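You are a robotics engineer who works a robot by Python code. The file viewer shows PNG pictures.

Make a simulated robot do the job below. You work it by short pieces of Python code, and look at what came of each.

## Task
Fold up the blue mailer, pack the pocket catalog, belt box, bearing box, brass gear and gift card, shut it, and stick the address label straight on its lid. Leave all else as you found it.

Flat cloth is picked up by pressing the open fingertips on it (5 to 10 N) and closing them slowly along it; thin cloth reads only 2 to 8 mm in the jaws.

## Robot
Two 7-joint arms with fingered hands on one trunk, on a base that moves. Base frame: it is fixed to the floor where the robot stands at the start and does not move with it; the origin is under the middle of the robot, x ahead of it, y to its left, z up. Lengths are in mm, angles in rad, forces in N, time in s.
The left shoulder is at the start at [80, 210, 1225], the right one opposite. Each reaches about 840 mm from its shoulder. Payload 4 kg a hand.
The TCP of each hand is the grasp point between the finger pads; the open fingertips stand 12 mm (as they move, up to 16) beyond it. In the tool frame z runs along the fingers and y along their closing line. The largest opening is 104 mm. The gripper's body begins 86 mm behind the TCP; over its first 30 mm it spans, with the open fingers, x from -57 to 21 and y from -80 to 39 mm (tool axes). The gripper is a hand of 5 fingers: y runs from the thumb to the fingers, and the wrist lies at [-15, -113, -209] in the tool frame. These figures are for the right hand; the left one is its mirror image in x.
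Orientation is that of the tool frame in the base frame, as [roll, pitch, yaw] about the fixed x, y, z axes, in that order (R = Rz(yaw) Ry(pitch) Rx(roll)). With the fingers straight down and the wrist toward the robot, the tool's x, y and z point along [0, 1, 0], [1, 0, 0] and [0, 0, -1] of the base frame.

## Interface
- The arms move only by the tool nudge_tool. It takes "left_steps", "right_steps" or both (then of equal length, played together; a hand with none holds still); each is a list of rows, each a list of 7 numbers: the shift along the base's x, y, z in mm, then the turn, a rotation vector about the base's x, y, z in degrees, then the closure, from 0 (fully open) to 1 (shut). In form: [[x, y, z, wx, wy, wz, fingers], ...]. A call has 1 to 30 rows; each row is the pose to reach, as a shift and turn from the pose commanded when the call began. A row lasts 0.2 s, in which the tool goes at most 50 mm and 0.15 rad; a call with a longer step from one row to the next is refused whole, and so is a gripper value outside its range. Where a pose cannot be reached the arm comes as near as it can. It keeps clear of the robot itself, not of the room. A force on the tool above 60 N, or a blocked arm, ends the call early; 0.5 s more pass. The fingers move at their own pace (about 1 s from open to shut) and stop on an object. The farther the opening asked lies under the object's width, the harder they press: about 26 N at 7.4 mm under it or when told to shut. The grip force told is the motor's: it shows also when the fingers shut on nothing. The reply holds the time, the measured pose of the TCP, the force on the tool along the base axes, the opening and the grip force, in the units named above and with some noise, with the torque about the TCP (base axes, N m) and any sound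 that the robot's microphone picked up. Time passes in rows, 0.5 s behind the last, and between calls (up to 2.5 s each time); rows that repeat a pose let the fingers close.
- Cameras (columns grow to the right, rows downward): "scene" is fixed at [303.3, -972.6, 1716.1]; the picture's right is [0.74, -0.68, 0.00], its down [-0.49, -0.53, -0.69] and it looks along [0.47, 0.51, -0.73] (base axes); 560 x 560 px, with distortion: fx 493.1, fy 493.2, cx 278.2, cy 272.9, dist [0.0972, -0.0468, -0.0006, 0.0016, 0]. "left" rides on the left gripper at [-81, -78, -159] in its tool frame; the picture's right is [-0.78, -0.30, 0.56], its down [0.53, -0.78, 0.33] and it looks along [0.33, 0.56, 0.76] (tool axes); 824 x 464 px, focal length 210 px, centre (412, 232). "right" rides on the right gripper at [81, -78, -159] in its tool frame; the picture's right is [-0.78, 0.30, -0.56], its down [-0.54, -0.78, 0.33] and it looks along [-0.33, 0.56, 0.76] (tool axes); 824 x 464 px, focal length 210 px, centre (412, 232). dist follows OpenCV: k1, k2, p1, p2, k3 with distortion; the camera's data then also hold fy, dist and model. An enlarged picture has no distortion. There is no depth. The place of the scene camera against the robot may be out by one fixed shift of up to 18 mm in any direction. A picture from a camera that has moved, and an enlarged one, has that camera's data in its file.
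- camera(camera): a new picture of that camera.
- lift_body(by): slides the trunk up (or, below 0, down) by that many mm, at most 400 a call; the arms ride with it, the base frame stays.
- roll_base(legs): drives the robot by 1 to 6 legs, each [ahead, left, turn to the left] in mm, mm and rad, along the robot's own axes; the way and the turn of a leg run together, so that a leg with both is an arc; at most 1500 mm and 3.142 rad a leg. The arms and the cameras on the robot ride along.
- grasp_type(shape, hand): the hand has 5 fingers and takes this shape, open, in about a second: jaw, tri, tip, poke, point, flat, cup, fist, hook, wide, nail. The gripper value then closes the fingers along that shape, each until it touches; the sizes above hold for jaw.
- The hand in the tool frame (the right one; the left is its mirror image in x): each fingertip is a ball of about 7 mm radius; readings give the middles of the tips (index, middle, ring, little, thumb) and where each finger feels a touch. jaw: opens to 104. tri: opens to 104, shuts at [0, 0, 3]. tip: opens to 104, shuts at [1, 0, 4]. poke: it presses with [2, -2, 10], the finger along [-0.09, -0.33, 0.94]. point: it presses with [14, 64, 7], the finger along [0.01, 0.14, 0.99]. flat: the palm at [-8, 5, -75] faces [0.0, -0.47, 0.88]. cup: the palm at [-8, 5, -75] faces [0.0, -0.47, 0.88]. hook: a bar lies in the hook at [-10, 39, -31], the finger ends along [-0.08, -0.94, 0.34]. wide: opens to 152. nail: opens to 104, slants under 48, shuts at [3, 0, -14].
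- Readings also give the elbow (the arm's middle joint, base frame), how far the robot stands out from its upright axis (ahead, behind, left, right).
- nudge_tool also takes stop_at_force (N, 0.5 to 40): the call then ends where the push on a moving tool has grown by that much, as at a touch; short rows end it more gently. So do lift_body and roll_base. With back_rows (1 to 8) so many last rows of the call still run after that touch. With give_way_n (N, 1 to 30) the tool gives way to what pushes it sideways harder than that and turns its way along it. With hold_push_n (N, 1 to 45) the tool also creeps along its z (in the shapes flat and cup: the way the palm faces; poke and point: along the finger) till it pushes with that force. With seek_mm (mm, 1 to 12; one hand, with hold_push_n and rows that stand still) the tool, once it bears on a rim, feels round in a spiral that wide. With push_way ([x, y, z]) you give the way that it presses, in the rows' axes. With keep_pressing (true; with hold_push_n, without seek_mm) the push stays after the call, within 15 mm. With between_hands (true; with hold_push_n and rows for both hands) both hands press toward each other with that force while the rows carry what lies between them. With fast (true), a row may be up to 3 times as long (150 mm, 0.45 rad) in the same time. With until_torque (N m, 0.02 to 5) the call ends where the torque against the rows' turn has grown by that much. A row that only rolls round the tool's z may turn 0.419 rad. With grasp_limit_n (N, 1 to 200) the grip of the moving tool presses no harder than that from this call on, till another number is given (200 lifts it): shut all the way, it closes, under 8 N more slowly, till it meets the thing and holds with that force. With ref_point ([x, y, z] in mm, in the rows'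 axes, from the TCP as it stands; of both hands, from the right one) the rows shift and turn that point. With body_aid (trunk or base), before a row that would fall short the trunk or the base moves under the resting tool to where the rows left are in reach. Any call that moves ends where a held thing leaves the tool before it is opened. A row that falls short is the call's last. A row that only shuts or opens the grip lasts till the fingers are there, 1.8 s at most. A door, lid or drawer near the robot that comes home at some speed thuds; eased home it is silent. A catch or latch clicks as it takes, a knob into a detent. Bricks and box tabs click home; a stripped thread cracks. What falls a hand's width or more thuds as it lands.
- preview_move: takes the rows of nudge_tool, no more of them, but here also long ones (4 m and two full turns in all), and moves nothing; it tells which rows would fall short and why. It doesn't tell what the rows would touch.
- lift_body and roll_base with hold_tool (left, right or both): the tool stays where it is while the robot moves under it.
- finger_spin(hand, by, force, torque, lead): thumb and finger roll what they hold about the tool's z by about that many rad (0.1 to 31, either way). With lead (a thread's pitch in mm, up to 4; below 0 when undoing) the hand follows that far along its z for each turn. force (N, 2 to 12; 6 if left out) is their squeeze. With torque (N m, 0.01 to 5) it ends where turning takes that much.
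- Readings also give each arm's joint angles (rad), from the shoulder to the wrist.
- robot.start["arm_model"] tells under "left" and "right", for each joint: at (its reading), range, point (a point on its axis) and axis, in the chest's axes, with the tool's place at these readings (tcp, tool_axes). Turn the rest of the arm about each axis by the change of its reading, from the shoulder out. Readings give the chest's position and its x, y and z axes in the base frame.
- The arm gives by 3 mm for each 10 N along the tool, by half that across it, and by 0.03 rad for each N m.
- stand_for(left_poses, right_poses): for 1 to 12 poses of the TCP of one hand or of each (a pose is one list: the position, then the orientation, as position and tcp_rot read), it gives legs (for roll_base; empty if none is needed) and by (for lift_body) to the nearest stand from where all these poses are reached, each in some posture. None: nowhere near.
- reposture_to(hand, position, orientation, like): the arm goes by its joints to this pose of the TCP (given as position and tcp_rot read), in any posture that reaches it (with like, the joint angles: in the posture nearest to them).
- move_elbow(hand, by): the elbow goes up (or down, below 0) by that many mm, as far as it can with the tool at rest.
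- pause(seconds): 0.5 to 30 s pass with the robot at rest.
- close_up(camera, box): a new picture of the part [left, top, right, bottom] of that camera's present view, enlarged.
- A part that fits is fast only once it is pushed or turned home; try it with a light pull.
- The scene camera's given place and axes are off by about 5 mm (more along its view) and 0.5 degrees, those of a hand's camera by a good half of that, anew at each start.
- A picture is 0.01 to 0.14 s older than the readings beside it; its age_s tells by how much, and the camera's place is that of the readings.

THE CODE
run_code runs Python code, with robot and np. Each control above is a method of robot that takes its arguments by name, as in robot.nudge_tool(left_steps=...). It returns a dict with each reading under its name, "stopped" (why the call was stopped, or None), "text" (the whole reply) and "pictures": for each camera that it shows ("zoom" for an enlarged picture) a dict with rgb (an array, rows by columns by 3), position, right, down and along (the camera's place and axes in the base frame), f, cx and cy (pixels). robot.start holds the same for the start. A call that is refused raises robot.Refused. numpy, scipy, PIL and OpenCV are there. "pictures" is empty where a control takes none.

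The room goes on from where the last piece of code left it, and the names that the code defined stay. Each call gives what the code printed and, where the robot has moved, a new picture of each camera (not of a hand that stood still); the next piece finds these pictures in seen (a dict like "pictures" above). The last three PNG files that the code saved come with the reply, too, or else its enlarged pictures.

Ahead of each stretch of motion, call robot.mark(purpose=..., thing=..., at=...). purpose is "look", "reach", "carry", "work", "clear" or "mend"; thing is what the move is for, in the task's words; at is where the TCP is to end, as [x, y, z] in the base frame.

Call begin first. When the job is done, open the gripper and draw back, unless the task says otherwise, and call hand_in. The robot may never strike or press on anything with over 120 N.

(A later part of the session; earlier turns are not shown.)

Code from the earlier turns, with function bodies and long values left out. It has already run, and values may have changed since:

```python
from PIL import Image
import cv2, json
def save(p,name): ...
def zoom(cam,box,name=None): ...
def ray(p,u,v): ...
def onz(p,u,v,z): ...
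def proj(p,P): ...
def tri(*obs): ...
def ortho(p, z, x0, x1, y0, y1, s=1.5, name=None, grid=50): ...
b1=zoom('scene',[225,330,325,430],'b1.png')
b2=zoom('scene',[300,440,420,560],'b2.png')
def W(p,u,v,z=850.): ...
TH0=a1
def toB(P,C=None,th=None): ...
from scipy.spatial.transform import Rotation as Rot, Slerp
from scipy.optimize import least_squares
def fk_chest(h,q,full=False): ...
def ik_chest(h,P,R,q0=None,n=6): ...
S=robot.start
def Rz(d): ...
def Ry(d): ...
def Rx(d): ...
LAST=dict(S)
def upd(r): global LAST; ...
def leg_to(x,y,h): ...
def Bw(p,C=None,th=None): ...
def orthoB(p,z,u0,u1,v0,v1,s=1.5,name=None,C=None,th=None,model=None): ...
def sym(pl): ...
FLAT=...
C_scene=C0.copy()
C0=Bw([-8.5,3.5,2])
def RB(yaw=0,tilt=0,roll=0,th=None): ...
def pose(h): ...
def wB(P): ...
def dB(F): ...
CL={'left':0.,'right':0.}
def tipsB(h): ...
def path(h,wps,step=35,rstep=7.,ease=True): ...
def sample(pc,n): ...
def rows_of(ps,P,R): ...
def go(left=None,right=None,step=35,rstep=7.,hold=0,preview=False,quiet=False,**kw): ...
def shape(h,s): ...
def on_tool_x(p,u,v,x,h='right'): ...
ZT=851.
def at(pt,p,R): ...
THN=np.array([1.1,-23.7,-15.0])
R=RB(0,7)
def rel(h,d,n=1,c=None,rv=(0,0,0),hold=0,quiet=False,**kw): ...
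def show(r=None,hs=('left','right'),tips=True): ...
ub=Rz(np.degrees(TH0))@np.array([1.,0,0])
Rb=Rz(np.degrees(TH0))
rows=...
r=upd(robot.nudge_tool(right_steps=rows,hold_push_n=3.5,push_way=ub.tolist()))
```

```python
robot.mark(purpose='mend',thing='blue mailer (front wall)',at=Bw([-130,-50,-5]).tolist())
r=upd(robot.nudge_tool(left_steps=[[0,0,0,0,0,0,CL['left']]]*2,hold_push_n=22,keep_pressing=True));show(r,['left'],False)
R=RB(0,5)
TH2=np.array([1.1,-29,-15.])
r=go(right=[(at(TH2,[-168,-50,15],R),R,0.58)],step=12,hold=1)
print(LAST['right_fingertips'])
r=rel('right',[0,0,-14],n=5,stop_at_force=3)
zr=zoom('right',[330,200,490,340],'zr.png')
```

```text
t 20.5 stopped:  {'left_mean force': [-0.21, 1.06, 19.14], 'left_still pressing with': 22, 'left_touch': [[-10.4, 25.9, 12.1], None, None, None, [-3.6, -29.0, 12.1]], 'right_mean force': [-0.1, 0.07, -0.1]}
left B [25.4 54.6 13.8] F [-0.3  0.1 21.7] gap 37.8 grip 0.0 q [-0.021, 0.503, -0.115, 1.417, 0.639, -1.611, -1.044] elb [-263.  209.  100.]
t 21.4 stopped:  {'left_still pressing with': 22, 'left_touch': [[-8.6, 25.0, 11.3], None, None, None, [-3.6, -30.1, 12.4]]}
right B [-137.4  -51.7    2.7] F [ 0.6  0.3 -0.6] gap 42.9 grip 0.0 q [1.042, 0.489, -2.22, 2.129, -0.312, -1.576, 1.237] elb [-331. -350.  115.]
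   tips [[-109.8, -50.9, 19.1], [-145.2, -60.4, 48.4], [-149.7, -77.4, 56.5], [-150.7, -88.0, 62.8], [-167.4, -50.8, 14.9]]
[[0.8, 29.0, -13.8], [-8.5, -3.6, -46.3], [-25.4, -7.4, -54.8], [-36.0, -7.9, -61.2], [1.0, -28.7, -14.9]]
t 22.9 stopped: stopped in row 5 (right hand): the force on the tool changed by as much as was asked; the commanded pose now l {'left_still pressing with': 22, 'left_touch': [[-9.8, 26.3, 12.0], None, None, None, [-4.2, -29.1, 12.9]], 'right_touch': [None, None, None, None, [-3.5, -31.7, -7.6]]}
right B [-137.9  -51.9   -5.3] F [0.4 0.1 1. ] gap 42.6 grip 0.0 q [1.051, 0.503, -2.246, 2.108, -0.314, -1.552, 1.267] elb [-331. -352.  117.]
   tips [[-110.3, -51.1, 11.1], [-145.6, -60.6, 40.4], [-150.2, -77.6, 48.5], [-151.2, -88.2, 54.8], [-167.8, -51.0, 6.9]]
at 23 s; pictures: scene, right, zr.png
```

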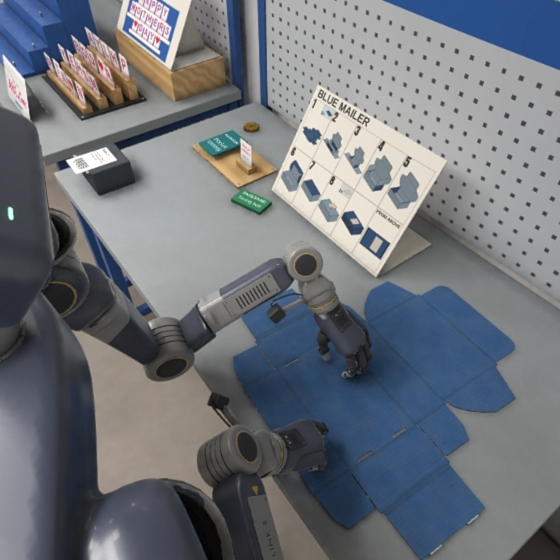

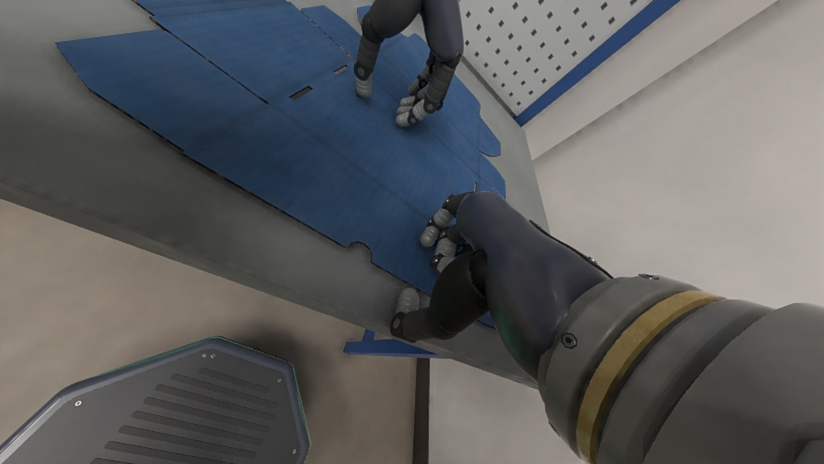

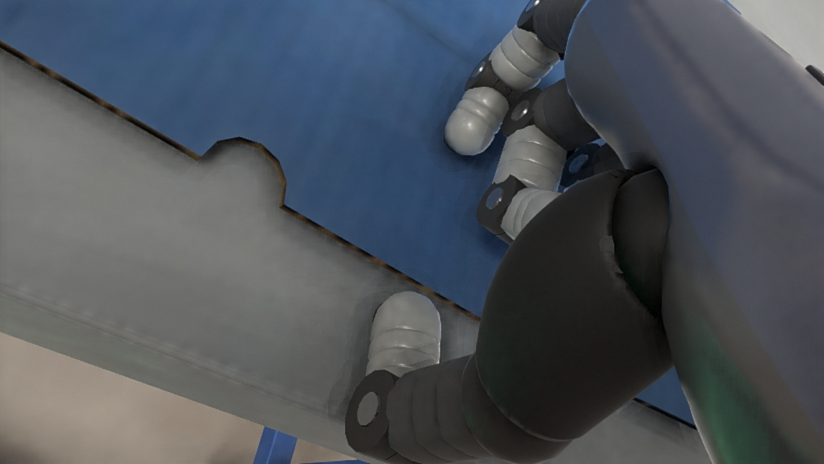

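```python
robot.mark(purpose='work',thing='blue mailer (front wall)',at=Bw([-122,-50,-5]).tolist())
r=rel('right',[20,0,0],n=12,stop_at_force=13,hold_push_n=3,push_way=[0,0,-1])
print(LAST['right_fingertips'])
zr=zoom('right',[330,200,490,340],'zr.png')
```

```text
t 25.8 stopped:  {'left_still pressing with': 22, 'left_touch': [[-9.2, 26.0, 11.8], None, None, None, [-4.1, -24.6, 11.2]], 'right_touch': [None, None, None, None, [-0.9, -25.2, -8.1]]}
right B [-121.1  -51.2   -5.1] F [-8.5 -2.4  2.7] gap 43.7 grip 0.0 q [1.031, 0.487, -2.155, 2.077, -0.278, -1.517, 1.204] elb [-332. -345.  115.]
   tips [[-93.4, -50.3, 11.1], [-128.6, -60.1, 40.7], [-133.0, -77.1, 48.7], [-134.0, -87.8, 54.9], [-151.9, -50.3, 6.3]]
[[0.8, 29.0, -13.8], [-8.5, -3.6, -46.3], [-25.4, -7.4, -54.8], [-36.0, -7.9, -61.2], [1.2, -29.7, -14.0]]
at 26 s; pictures: scene, right, left, zr.png
```

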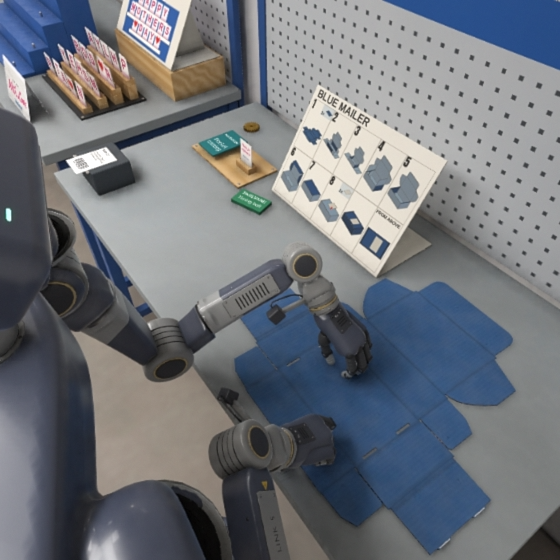

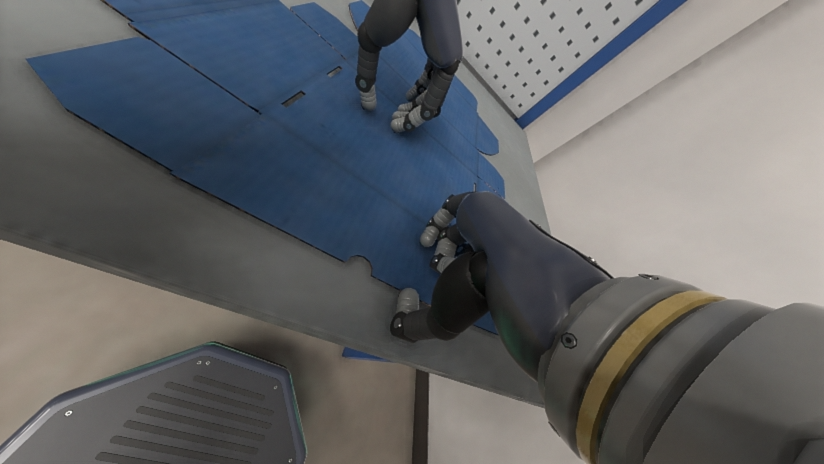

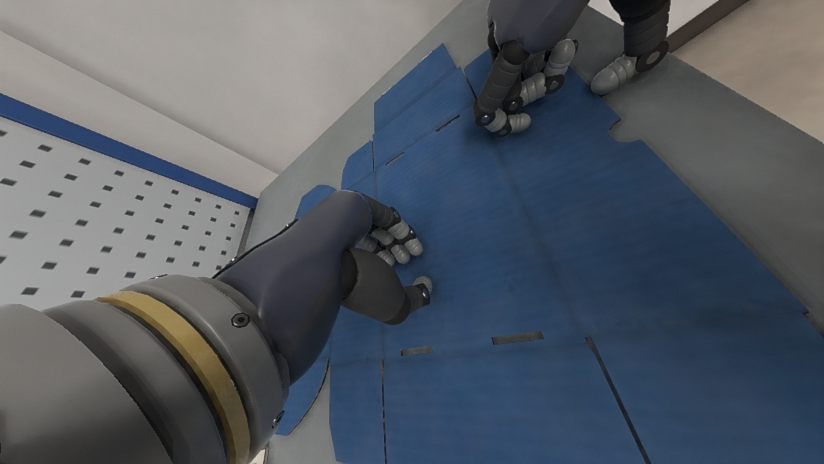

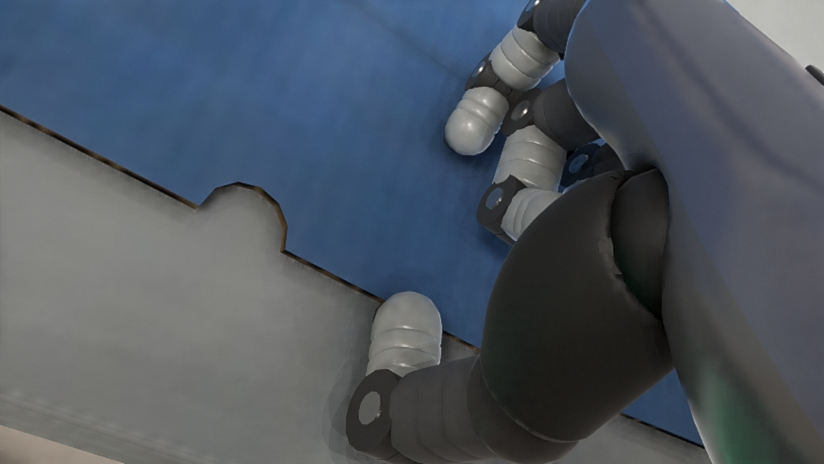

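```python
a=zoom('left',[570,45,670,105],'a.png');b=zoom('left',[460,95,550,150],'b.png')
print(LAST['left_fingertips'])
```

```text
[[-4.9, 25.1, 2.3], [11.3, 22.6, 3.6], [27.2, 25.7, 0.9], [43.1, 28.4, -12.4], [0.5, -20.6, 1.5]]
at 26 s; pictures: a.png, b.png
```

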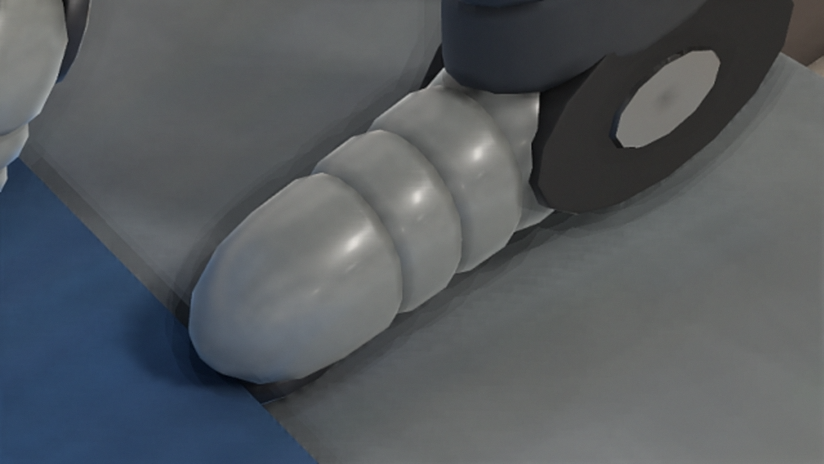

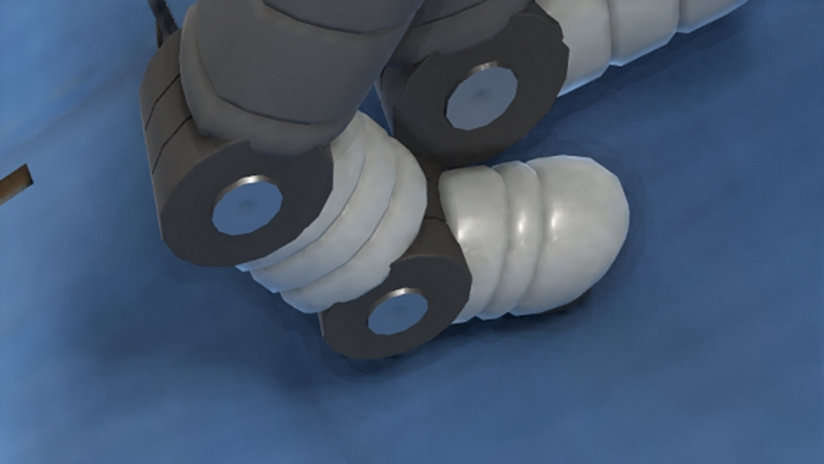

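```python
rows=[[*map(float,Rb@np.array(d,float)),0,0,0,CL['right']] for d in [(0.3,0,1),(0.6,0,2),(0.9,0,3.5),(1.2,0,5),(1.6,0,7),(2.2,0,9),(3,0,12)]]
r=upd(robot.nudge_tool(right_steps=rows));show(r,['right'])
a=zoom('left',[520,20,720,140],'a.png')
```

```text
t 27.8 stopped:  {'left_still pressing with': 22, 'left_touch': [[-10.3, 30.4, 12.9], [7.3, 25.6, 13.3], None, None, [-3.3, -36.1, 12.4]], 'right_touch': [None, None, None, None, [-1.1, -24.9, -6.2]]}
right B [-115.8  -51.7    4.5] F [-6.5 -2.4 -0.8] gap 43.7 grip 0.1 q [1.007, 0.464, -2.094, 2.091, -0.267, -1.545, 1.157] elb [-332. -340.  110.]
   tips [[-88.1, -50.9, 20.7], [-123.3, -60.4, 50.3], [-127.7, -77.3, 58.4], [-128.8, -87.9, 64.7], [-146.6, -50.6, 16.0]]
at 28 s; pictures: scene, right, left, a.png
```

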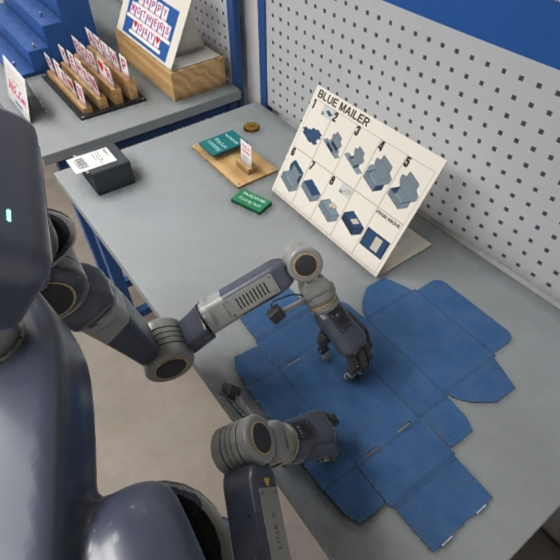

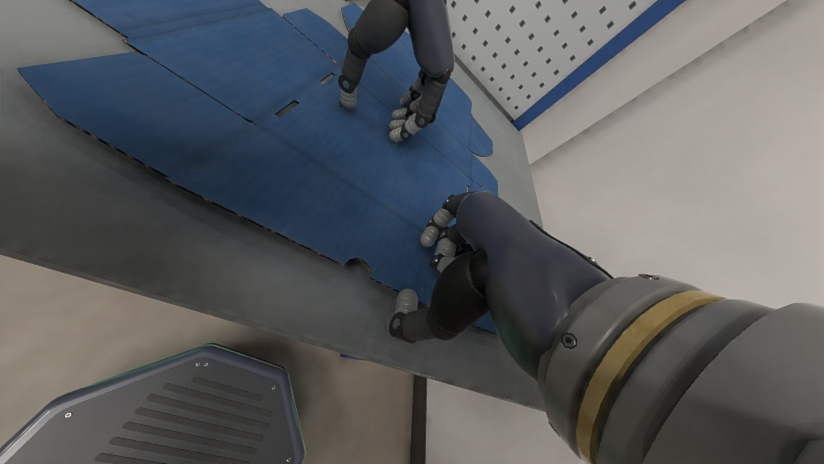

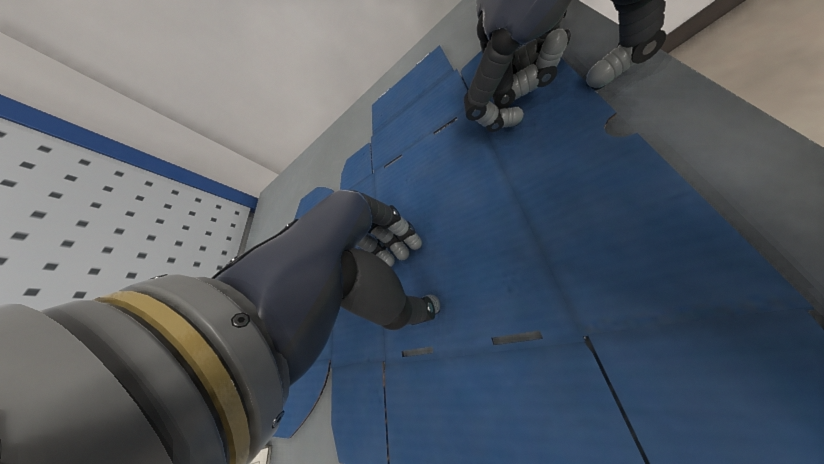

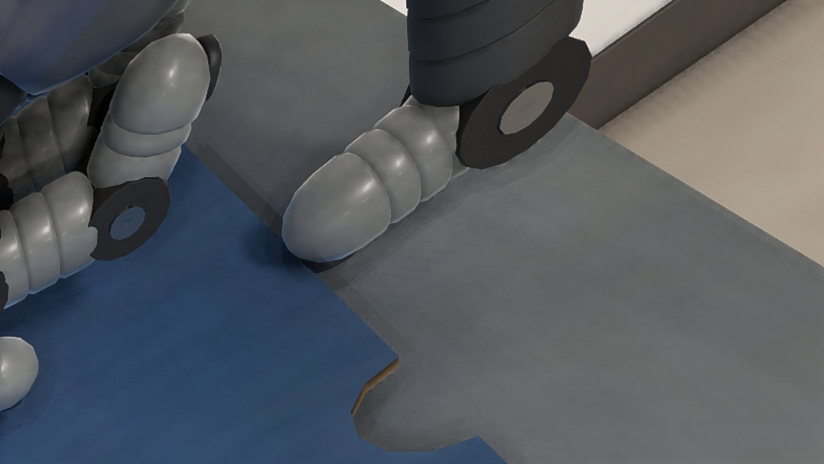

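```python
zs=zoom('scene',[220,260,530,560])
a_=orthoB(zs,850,-200,400,-320,320,1.5,'o.png',C=C_scene,model=FLAT)
```

```text
at 28 s; pictures: o.png
```

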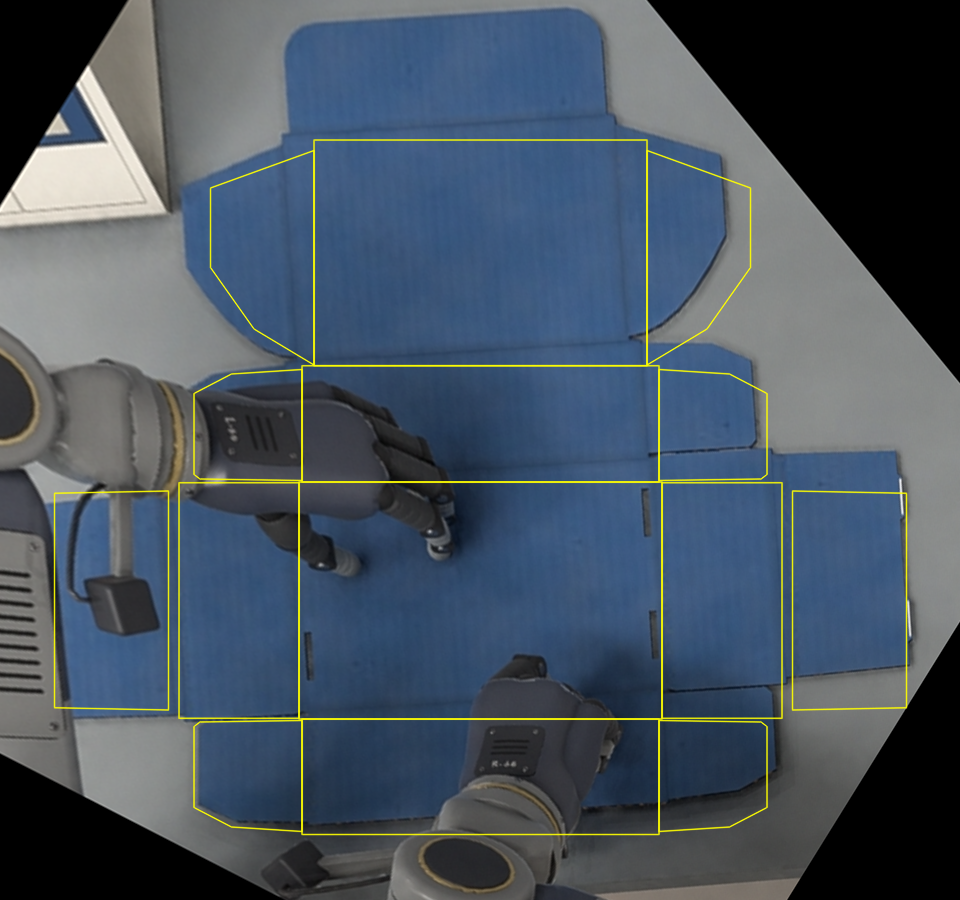

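```python
SC_OFF=C0-C_scene; SC_OFF[2]=0   # robot frame minus scene-camera frame (at scene z=850)
def reframe(du,dv,dth):
    global C0,TH0,Rb
    C0=Bw([du,dv,2]);TH0=TH0+np.radians(dth);Rb=Rz(np.degrees(TH0))
reframe(10.8,2.5,3.46)
show(None,['left','right'])
robot.mark(purpose='work',thing='blue mailer (fold the front wall up)',at=Bw([-92,-45,58]).tolist())
p0=7.2;rows=[]
for ph in [10,14,18,23,28,34,40,46,52,58]:
    a,a0=np.radians([ph,p0]);Rr_=76.5
    d=np.array([Rr_*(np.cos(a0)-np.cos(a)),0,Rr_*(np.sin(a)-np.sin(a0))])
    rows.append([*map(float,Rb@d),0,0,0,CL['right']])
r=upd(robot.nudge_tool(right_steps=rows));show(r,['right'])
```

```text
left B [18.5 49.6 14.4] F [ 1.  -3.4 24.7] gap 40.1 grip 0.0 q [-0.021, 0.503, -0.113, 1.419, 0.642, -1.606, -1.044] elb [-259.  223.  102.]
   tips [[18.6, 19.9, 9.7], [34.7, 25.7, 9.3], [50.4, 30.0, 13.8], [66.4, 30.6, 27.3], [12.7, 79.9, 10.9]]
right B [-129.7  -46.5    4.5] F [-6.6 -2.  -0.8] gap 43.7 grip 0.1 q [1.007, 0.464, -2.094, 2.091, -0.267, -1.545, 1.157] elb [-362. -321.  110.]
   tips [[-101.9, -47.3, 20.7], [-137.6, -54.6, 50.3], [-143.1, -71.3, 58.4], [-144.8, -81.8, 64.7], [-160.3, -43.5, 16.0]]
t 30.4 stopped:  {'left_still pressing with': 22, 'left_touch': [[-10.0, 22.9, 12.1], [6.6, 24.3, 11.9], None, None, [-3.8, -29.6, 12.8]]}
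right B [-93.7 -45.6  62.4] F [ 0.5 -1.  -0.1] gap 43.2 grip 0.1 q [0.646, 0.384, -1.525, 2.117, -0.197, -1.677, 0.897] elb [-345. -275.   94.]
   tips [[-66.0, -46.6, 78.6], [-101.7, -53.8, 108.2], [-107.3, -70.4, 116.3], [-109.0, -80.9, 122.6], [-124.3, -42.6, 73.8]]
at 30 s; pictures: scene, right, left
```

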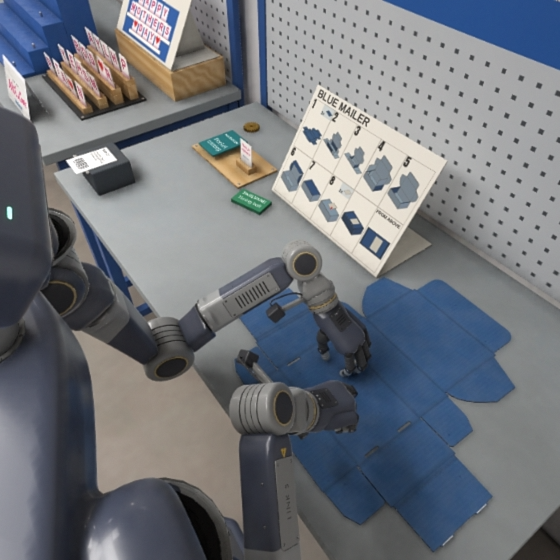

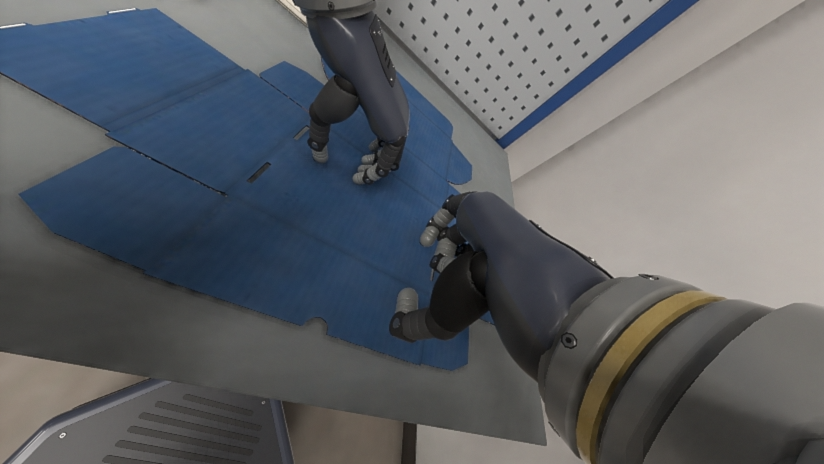

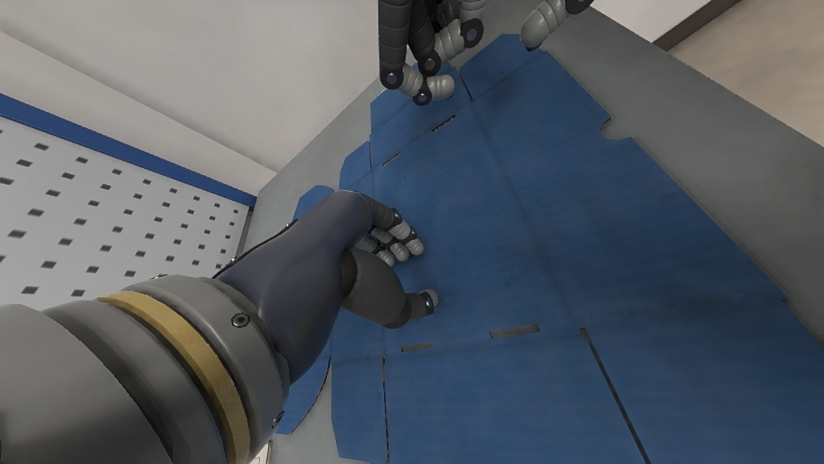

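```python
def rotax(p,ax,deg):
    T=np.eye(4);Rm=Rot.from_rotvec(np.array(ax,float)*np.radians(deg)).as_matrix();T[:3,:3]=Rm;T[:3,3]=np.array(p,float)-Rm@np.array(p,float);return T
ANG=dict(f=0,b=0,lid=0,tuck=0,efL=0,efR=0,ebL=0,ebR=0,sL=0,sR=0,s1L=0,s1R=0,s2L=0,s2R=0,wL=0,wR=0)
ZH=1.5
def panels(A=None):
    A={**ANG,**(A or {})};P={};T={}
    def add(n,Tm,pl): T[n]=Tm;P[n]=np.array([(Tm@np.array([a,b,ZH,1]))[:3] for a,b in pl])
    I=np.eye(4)
    add('base',I,[(-79,-121),(79,-121),(79,121),(-79,121)])
    Tf=rotax((-79,0,ZH),(0,1,0),A['f']);add('front',Tf,[(-79,-119),(-156,-119),(-156,-11),(-146,-6),(-146,6),(-156,11),(-156,119),(-79,119)])
    Tb=rotax((79,0,ZH),(0,-1,0),A['b']);add('back',Tb,[(79,-119),(156,-119),(156,119),(79,119)])
    Tl=Tb@rotax((156.5,0,ZH),(0,-1,0),A['lid']);add('lid',Tl,[(156.5,-111),(307,-111),(307,111),(156.5,111)])
    add('tuck',Tl@rotax((307,0,ZH),(0,-1,0),A['tuck']),[(307,-104),(360,-104),(373,-98),(379,-85),(379,85),(373,98),(360,104),(307,104)])
    for s,n in((1,'L'),(-1,'R')):
        m=lambda pl:[(a,s*b) for a,b in pl]
        add('ef'+n,Tf@rotax((0,119*s,ZH),(s,0,0),A['ef'+n]),m([(-80,119),(-80.5,187),(-84,191),(-138,191),(-151,166),(-154,119)]))
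        add('eb'+n,Tb@rotax((0,119*s,ZH),(s,0,0),A['eb'+n]),m([(80,119),(80.5,187),(84,191),(138,191),(151,166),(154,119)]))
        add('w'+n,Tl@rotax((0,111*s,ZH),(s,0,0),A['w'+n]),m([(157,111),(166,132),(181,151),(200,167),(222,180),(275,180),(300,111)]))
        Ts=rotax((0,121.5*s,ZH),(s,0,0),A['s'+n]);add('s'+n,Ts,m([(-78.5,121.5),(78.5,121.5),(78.5,201),(-78.5,201)]))
        T1=Ts@rotax((0,201*s,ZH),(s,0,0),A['s1'+n]);add('s1'+n,T1,m([(-74,201),(74,201),(74,207.5),(-74,207.5)]))
        T2=T1@rotax((0,207.5*s,ZH),(s,0,0),A['s2'+n]);add('s2'+n,T2,m([(-74,207.5),(74,207.5),(71.5,284),(55,284),(54,287),(28,287),(27,284),(-27,284),(-28,287),(-54,287),(-55,284),(-71.5,284)]))
        for k,u in(('F',-41),('B',41)): add('slot'+n+k,I,m([(u-16,113.5),(u+16,113.5),(u+16,117.5),(u-16,117.5)]))
    return P,T
def is_scene(p): return abs(p['position'][2]-1716.1)<0.5
def camfix(p):
    q=dict(p)
    if is_scene(p): q['position']=np.array(p['position'])+SC_OFF+np.array([0,0,ZT+ZH-850])
    return q
def overlay(p,A=None,name=None,only=None,col=(255,255,0),scale=1,d=(0,0,0)):
    q=camfix(p);im=np.ascontiguousarray(np.asarray(p['rgb']).astype(np.uint8))
    if scale!=1: im=cv2.resize(im,None,fx=scale,fy=scale,interpolation=cv2.INTER_CUBIC)
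    P,_=panels(A)
    C=Bw([d[0],d[1],0]);th=TH0+np.radians(d[2])
    for n,pl in P.items():
        if only and n not in only: continue
        pl2=np.vstack([np.linspace(pl[i],pl[(i+1)%len(pl)],6) for i in range(len(pl))])
        Wp=np.array([Bw(x,C,th) for x in pl2])
        ok=((Wp-q['position'])@q['along'])>20
        uv=(proj(q,Wp)+0.5)*scale-0.5
        for i in range(len(uv)-1):
            if ok[i] and ok[i+1] and np.abs(uv[i:i+2]).max()<8000: cv2.line(im,tuple(np.round(uv[i]*8).astype(int)),tuple(np.round(uv[i+1]*8).astype(int)),col,1,cv2.LINE_AA,3)
    if name: Image.fromarray(im).save(name)
    return im
zs=zoom('scene',[220,260,530,560])
overlay(zs,name='o1.png',scale=1.6);overlay(seen['right'],name='o2.png',scale=1.6);overlay(seen['left'],name='o3.png',scale=1.6);
```

```text
at 30 s; pictures: o1.png, o2.png, o3.png
```

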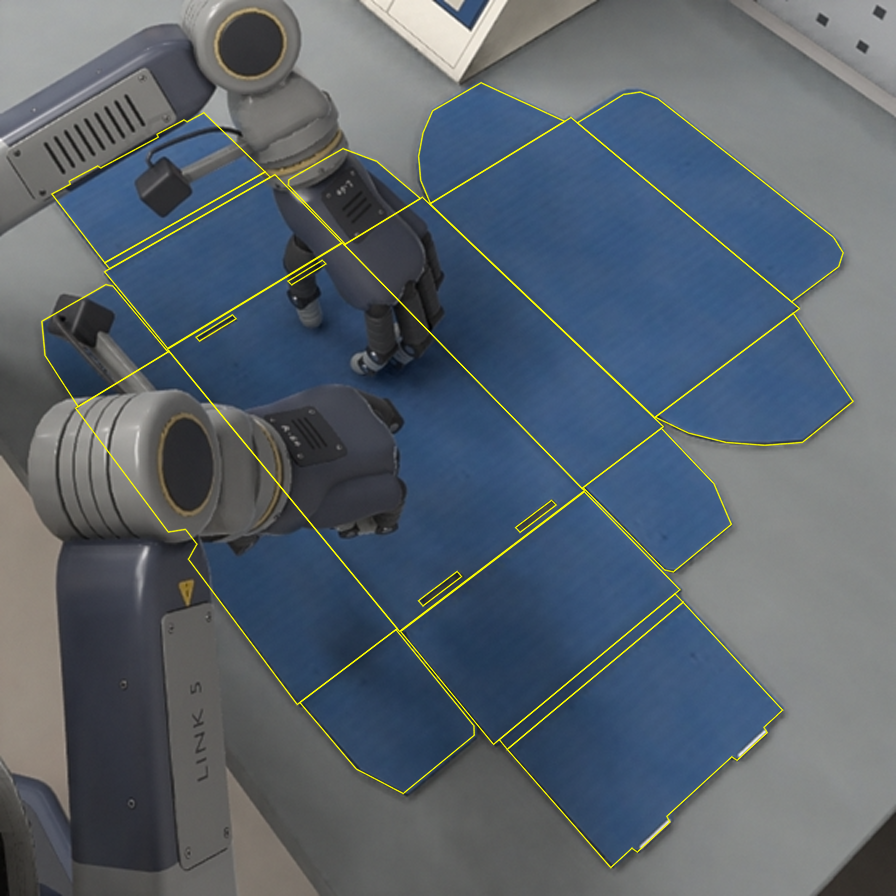

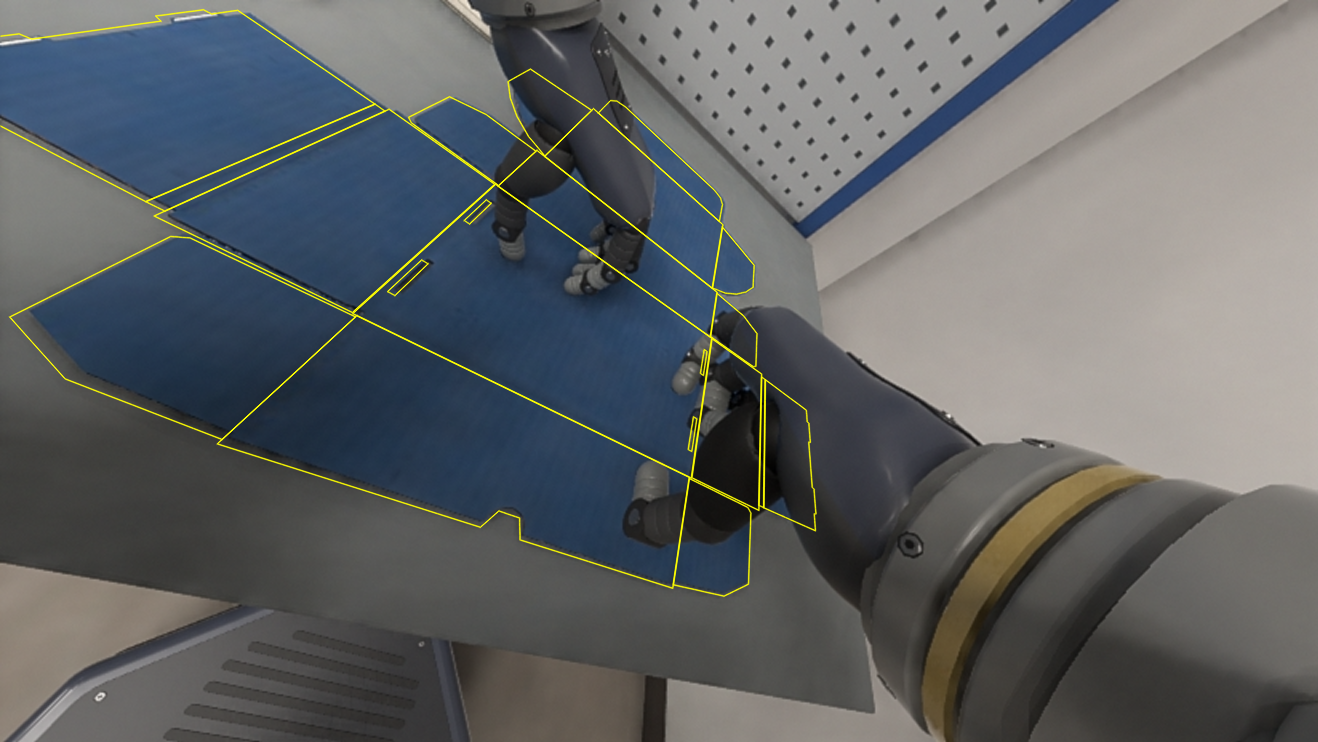

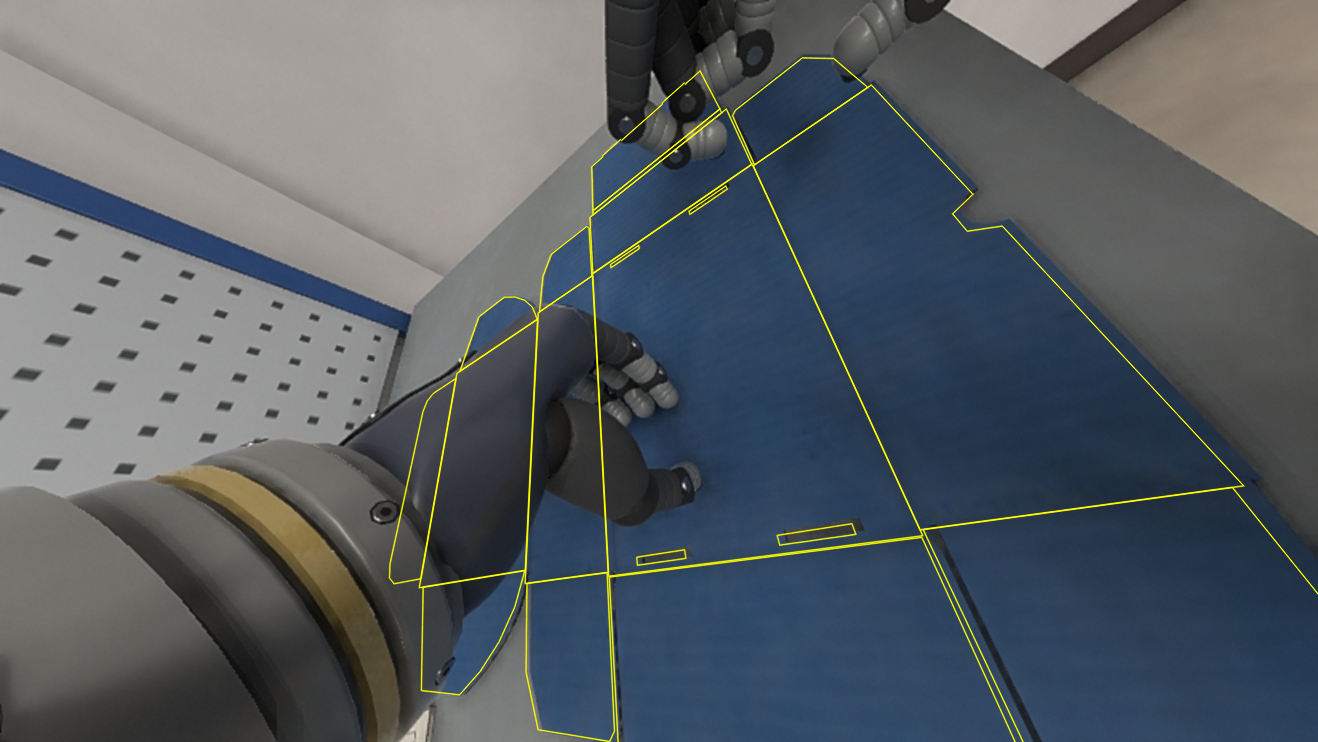

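```python
E=[wB(onz(camfix(p),u,v,ZT)) for p,u,v in[(b1,0,410),(b1,103,556),(b2,0,322),(b2,168,556)]];print(np.round(E,1))
e2=[wB(onz(seen['right'],u/1.6,v/1.6,ZT)) for u,v in[(0,564),(440,640),(872,712)]];print(np.round(e2,1))
print('robot',wB([*LAST['robot x, y, heading'][:2],0]),np.degrees(LAST['robot x, y, heading'][2]-TH0))
def Rhinge(ax,deg): return Rot.from_rotvec(Rb@np.array(ax,float)*np.radians(deg)).as_matrix()
def reachB(h,P,R,stand,zc=1225.5,q0=None,n=3):
    Pc=np.array([*(wB(P)[:2]-np.array(stand)),P[2]-zc]);e,q=ik_chest(h,Pc,Rb.T@R,q0,n)
    el=fk_chest(h,q,True)[2][3]+np.array([*stand,zc-ZT])
    return round(e,1),q.round(2),el.round(0)
for stand in[(-440,-25),(-410,-25)]:
  q=LAST['right_joint angles']
  for ph,k in[(8,0),(40,30),(70,50),(100,65),(125,75)]:
    a=np.radians(ph);R=Rhinge((0,-1,0),k)@RB(55,35)
    p=np.array([79+160*np.cos(a)+8*np.sin(a),-160,160*np.sin(a)-8*np.cos(a)])
    e,q,el=reachB('right',at(TH2,p,R),R,stand,q0=q);print(stand,ph,e,q,el,wB(at(TH2,p,R)+R@np.array([-15,-113,-209])).round(0),wB(at(TH2,p,R)+R@np.array([81,-78,-159])).round(0))
  print('left',reachB('left',Bw([-40,50,12]),RB(-60),stand),reachB('left',Bw([118,50,12]),RB(-60),stand))
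```

```text
[[-205.6  115.2    0. ]
 [-205.3   49.4    0. ]
 [-200.4 -117.     0. ]
 [-199.5 -208.7    0. ]]
[[-203.7  134.7    0. ]
 [-202.7    4.4    0. ]
 [-198.5 -348.3    0. ]]
robot [-481.46   27.38 -851.  ] -3.96691210498726
(-440, -25) 8 0.0 [ 0.33  0.95 -0.75  0.45  1.98 -0.94 -1.68] [-146. -323.  188.] [ 148. -317.  125.] [ 103. -215.  104.]
(-440, -25) 40 0.0 [ 0.39  0.59 -0.36  1.05  1.75 -0.97 -1.95] [-225. -298.  116.] [  73. -317.  148.] [  44. -215.  107.]
(-440, -25) 70 0.0 [ 0.22  0.33  0.01  1.39  1.74 -1.13 -2.2 ] [-288. -251.   85.] [  -2. -317.  150.] [ -15. -215.  101.]
(-440, -25) 100 0.0 [-0.19  0.07  0.51  1.6   1.9  -1.29 -2.5 ] [-361. -224.   75.] [ -79. -317.  124.] [ -80. -215.   74.]
(-440, -25) 125 0.0 [ 0.67 -0.14 -0.27  1.62  2.01 -1.5  -2.78] [-414. -201.   80.] [-137. -317.   77.] [-128. -215.   28.]
left (np.float64(0.0), array([ 0.54,  0.16, -0.71,  1.88,  0.58, -1.54, -0.73]), array([-341.,  214.,   76.])) (np.float64(0.0), array([ 0.27,  0.67, -0.56,  1.24,  0.79, -1.34, -0.76]), array([-199.,  242.,  129.]))
(-410, -25) 8 0.0 [ 0.5   0.87 -0.99  0.71  2.06 -0.85 -1.58] [-146. -356.  174.] [ 148. -317.  125.] [ 103. -215.  104.]
(-410, -25) 40 0.0 [ 0.59  0.53 -0.63  1.2   1.83 -0.9  -1.91] [-225. -320.  108.] [  73. -317.  148.] [  44. -215.  107.]
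(-410, -25) 70 0.0 [ 0.54  0.24 -0.36  1.51  1.82 -1.08 -2.19] [-290. -268.   80.] [  -2. -317.  150.] [ -15. -215.  101.]
(-410, -25) 100 0.0 [ 0.57 -0.03 -0.25  1.7   1.92 -1.3  -2.5 ] [-361. -222.   76.] [ -79. -317.  124.] [ -80. -215.   74.]
(-410, -25) 125 0.0 [ 0.64 -0.23 -0.18  1.7   1.99 -1.56 -2.77] [-406. -184.   87.] [-137. -317.   77.] [-128. -215.   28.]
left (np.float64(0.0), array([ 0.66,  0.04, -0.8 ,  1.98,  0.52, -1.57, -0.78]), array([-343.,  196.,   74.])) (np.float64(0.0), array([ 0.21,  0.55, -0.43,  1.38,  0.69, -1.43, -0.78]), array([-197.,  224.,  110.]))
at 30 s; pictures: none, as the robot has not moved
```

```python
robot.mark(purpose='clear',thing='blue mailer',at=Bw([45,90,40]).tolist())
r=go(left=[(Bw([20,52,26]),None,None),(Bw([50,95,42]),RB(-62),0.)],right=[(Bw([-20,-130,100]),RB(30,20),None)],step=30,quiet=True)
st=Bw([-578,-28,0])
robot.mark(purpose='reach',thing='blue mailer',at=Bw([-40,50,13]).tolist())
r=upd(robot.roll_base(legs=[leg_to(st[0],st[1],TH0+np.radians(1.1))]));print(r['stopped'],r['robot x, y, heading'])
Rw_=RB(55,35)
r=go(left=[(Bw([-40,50,22]),RB(-60),0.)],right=[(at(TH2,[40,-225,100],Rw_),Rw_,None)],step=35)
r=rel('left',[0,0,-14],n=4,stop_at_force=4)
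```

```text
None [152.7, -640.9, -0.104]
t 36.7 stopped:  {}
left B [-39.7  51.1  20.5] F [ 1.1  1.1 -0.4] gap 99.9 grip 0.1 q [-0.031, 0.562, -0.087, 1.363, 0.56, -1.513, -0.871] elb [-360.  185.  109.]
   tips [[-15.2, -2.6, 17.6], [-1.3, 6.5, 16.6], [13.7, 13.4, 19.3], [26.2, 23.2, 39.3], [-69.2, 102.0, 18.3]]
right B [  62.  -198.   103.2] F [ 0.2 -0.4  0.4] gap 43.2 grip 0.1 q [0.874, 0.97, -1.199, 1.086, 2.033, -0.888, -1.299] elb [-347. -428.  200.]
   tips [[70.6, -184.5, 131.1], [52.3, -227.0, 139.2], [61.6, -243.2, 143.9], [67.9, -252.7, 148.8], [42.4, -223.9, 97.8]]
t 38.1 stopped: stopped in row 4 (left hand): the force on the tool changed by as much as was asked; the commanded pose now li {'left_touch': [None, [7.1, 62.0, 12.5], None, None, None]}
left B [-38.5  50.3  13.2] F [ 0.  -0.8 -0.3] gap 100.9 grip 0.1 q [-0.03, 0.548, -0.086, 1.354, 0.564, -1.489, -0.887] elb [-365.  185.  108.]
   tips [[-14.1, -3.3, 10.6], [0.9, 4.7, 9.5], [14.8, 12.6, 12.4], [27.2, 22.4, 32.4], [-68.1, 101.3, 10.7]]
at 38 s; pictures: scene, right, left
```

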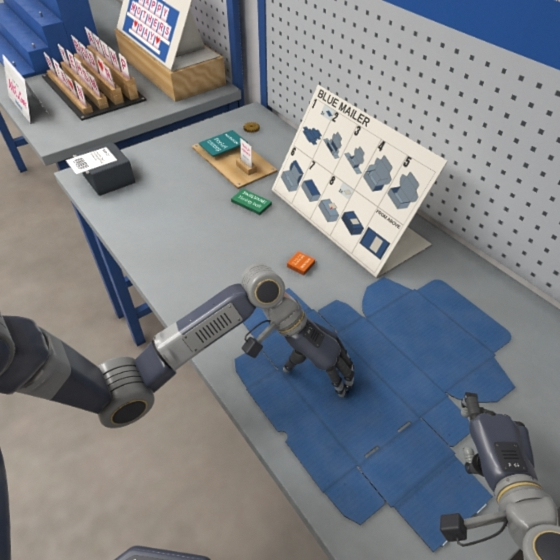

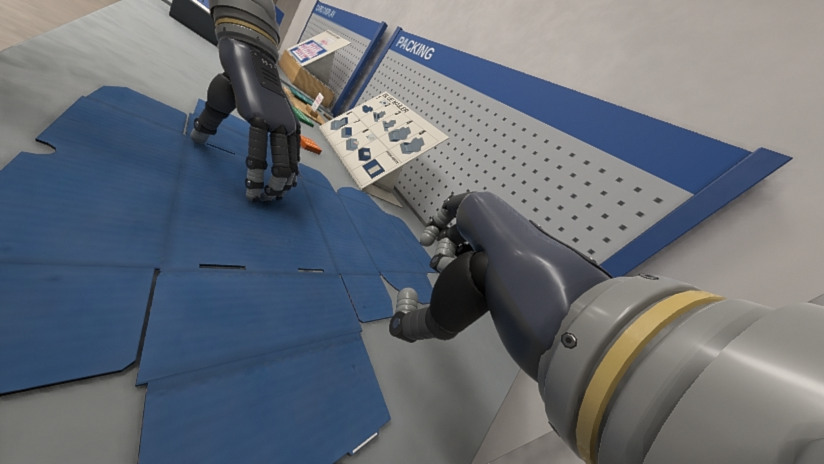

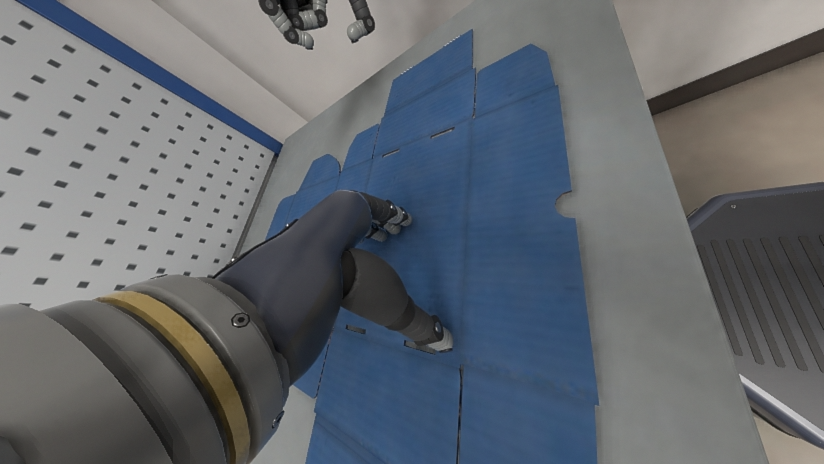

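```python
robot.mark(purpose='work',thing='blue mailer (slide it to the table edge)',at=Bw([-198,50,12]).tolist())
yaw=np.radians(-60);ax=-np.array([-np.sin(yaw),np.cos(yaw),0])  # axis for positive tilt
rows=[[*map(float,Rb@np.array([d,0,0.])),*map(float,Rb@ax*1.0),0.] for d in (0,0,-5,-15,-30,-50,-70)]
r=upd(robot.nudge_tool(left_steps=rows,hold_push_n=8));show(r,['left'])
zs=zoom('scene',[170,260,520,560])
overlay(zs,name='o1.png',scale=1.5,d=(-70,0,0));
```

```text
t 39.9 stopped:  {'left_touch': [None, [8.2, 62.8, 11.3], None, None, [0.2, -59.0, 8.2]]}
left B [-108.1   51.2   11.4] F [3.4 1.9 8. ] gap 95.5 grip 0.2 q [-0.019, 0.323, -0.089, 1.648, 0.559, -1.532, -0.855] elb [-429.  185.   82.]
   tips [[-83.5, -2.5, 10.1], [-68.7, 5.2, 9.8], [-54.7, 13.6, 12.1], [-42.7, 23.8, 32.2], [-139.0, 102.6, 8.1]]
at 41 s; pictures: scene, left, o1.png
```

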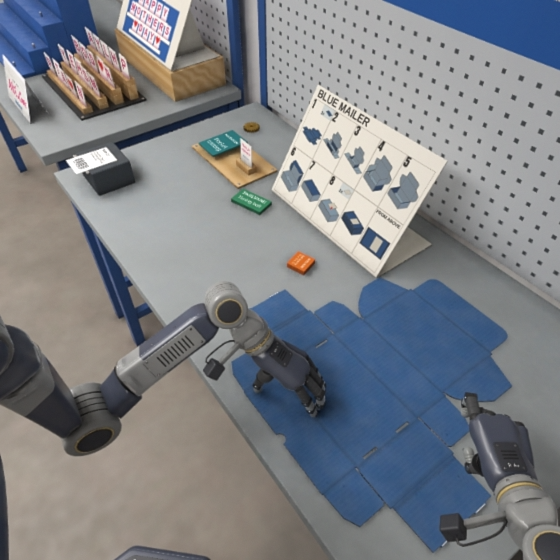

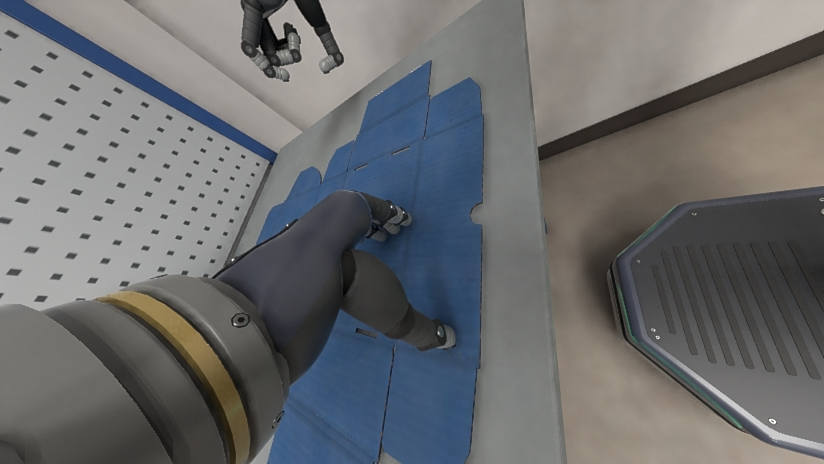

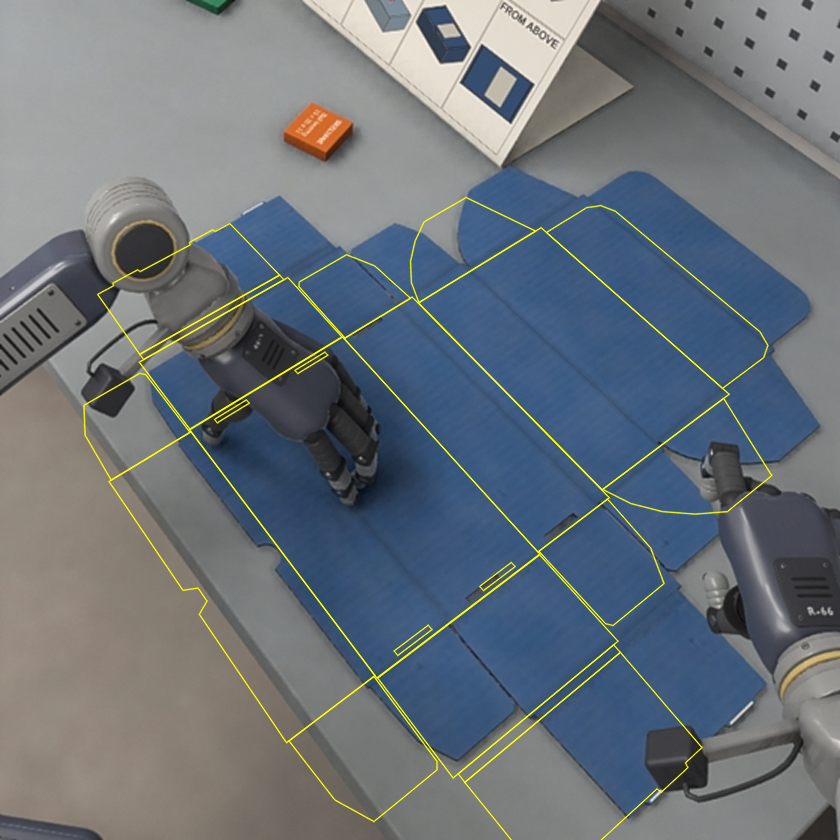

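```python
from scipy.ndimage import map_coordinates,gaussian_filter
def blueness(p):
    im=np.asarray(p['rgb']).astype(float)+4
    return (im[...,2]-im[...,0])/(im[...,2]+im[...,0])
def autofit(p,names,free=('u','v','th'),A=None,d0=(0,0,0),rng=(14,7,4,3),verbose=True):
    """fit the silhouette (blue against not blue) of the named panels"""
    q=camfix(p);Bn=gaussian_filter(blueness(p),0.7);A={**ANG,**(A or {})}
    x=np.array([dict(u=d0[0],v=d0[1],th=d0[2]).get(k,A.get(k)) for k in free],float)
    def pts(x):
        D=dict(zip(free,x));P,_=panels({**A,**{k:v for k,v in D.items() if k in A}})
        C=Bw([D.get('u',d0[0]),D.get('v',d0[1]),0]);th=TH0+np.radians(D.get('th',d0[2]));Rm=Rz(np.degrees(th));a=[];b=[];c=[]
        for n in names:
            pl=P[n]@Rm.T+C
            for i in range(len(pl)):
                e0,e1=pl[i],pl[(i+1)%len(pl)];m=int(round(np.linalg.norm(e1-e0)/6+0.013))
                if m<2: continue
                t=(np.arange(m)+0.5)/m;a.append(e0+np.outer(t,e1-e0));b.append(e0+np.outer(t+0.01,e1-e0));c.append(np.tile(pl.mean(0),(m,1)))
        a,b,c=map(np.vstack,(a,b,c));return proj(q,a),proj(q,b),proj(q,c)
    for R_ in rng:
        a,b,c=pts(x);t=b-a;t/=np.linalg.norm(t,axis=1)[:,None];n=np.c_[t[:,1],-t[:,0]];n*=np.sign(((a-c)*n).sum(1))[:,None]
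        s=np.arange(-R_-3,R_+3.01,0.5);U=a[:,None,:]+s[None,:,None]*n[:,None,:]
        V=map_coordinates(Bn,[U[...,1],U[...,0]],order=1,cval=np.nan)
        off=np.full(len(a),np.nan)
        for i in range(len(a)):
            v=V[i];k=[j for j in range(6,len(s)-7) if v[j]>0.2>=v[j+1] and v[j-6]>0.28 and v[j+7]<0.12]
            if k: j=min(k,key=lambda j:abs(s[j]));off[i]=s[j]+0.5*(v[j]-0.2)/(v[j]-v[j+1])
        ok=~np.isnan(off);tg=(a+off[:,None]*n)[ok]
        sol=least_squares(lambda y:((pts(y[:-1])[0][ok]-tg)*n[ok]).sum(1)+y[-1],np.r_[x,0],loss='soft_l1',f_scale=0.5,diff_step=None,x_scale=1.0)
        x=sol.x[:-1]
    if verbose: print(dict(zip(free,x.round(2))),'n',ok.sum(),'rms',np.sqrt(np.median(sol.fun**2)).round(2),'bias',sol.x[-1].round(2))
    return x
ALLP=['front','lid','tuck','wL','wR','efL','efR','ebL','ebR','sL','sR','s2L','s2R']
x0=autofit(zoom('scene',[170,260,520,560]),ALLP)
def setfit(x): reframe(x[0],x[1],x[2])
```

```text
{'u': np.float64(-5.12), 'v': np.float64(-0.11), 'th': np.float64(1.2)} n 331 rms 0.35 bias -0.21
at 43 s; pictures: 077_zoom.png
```

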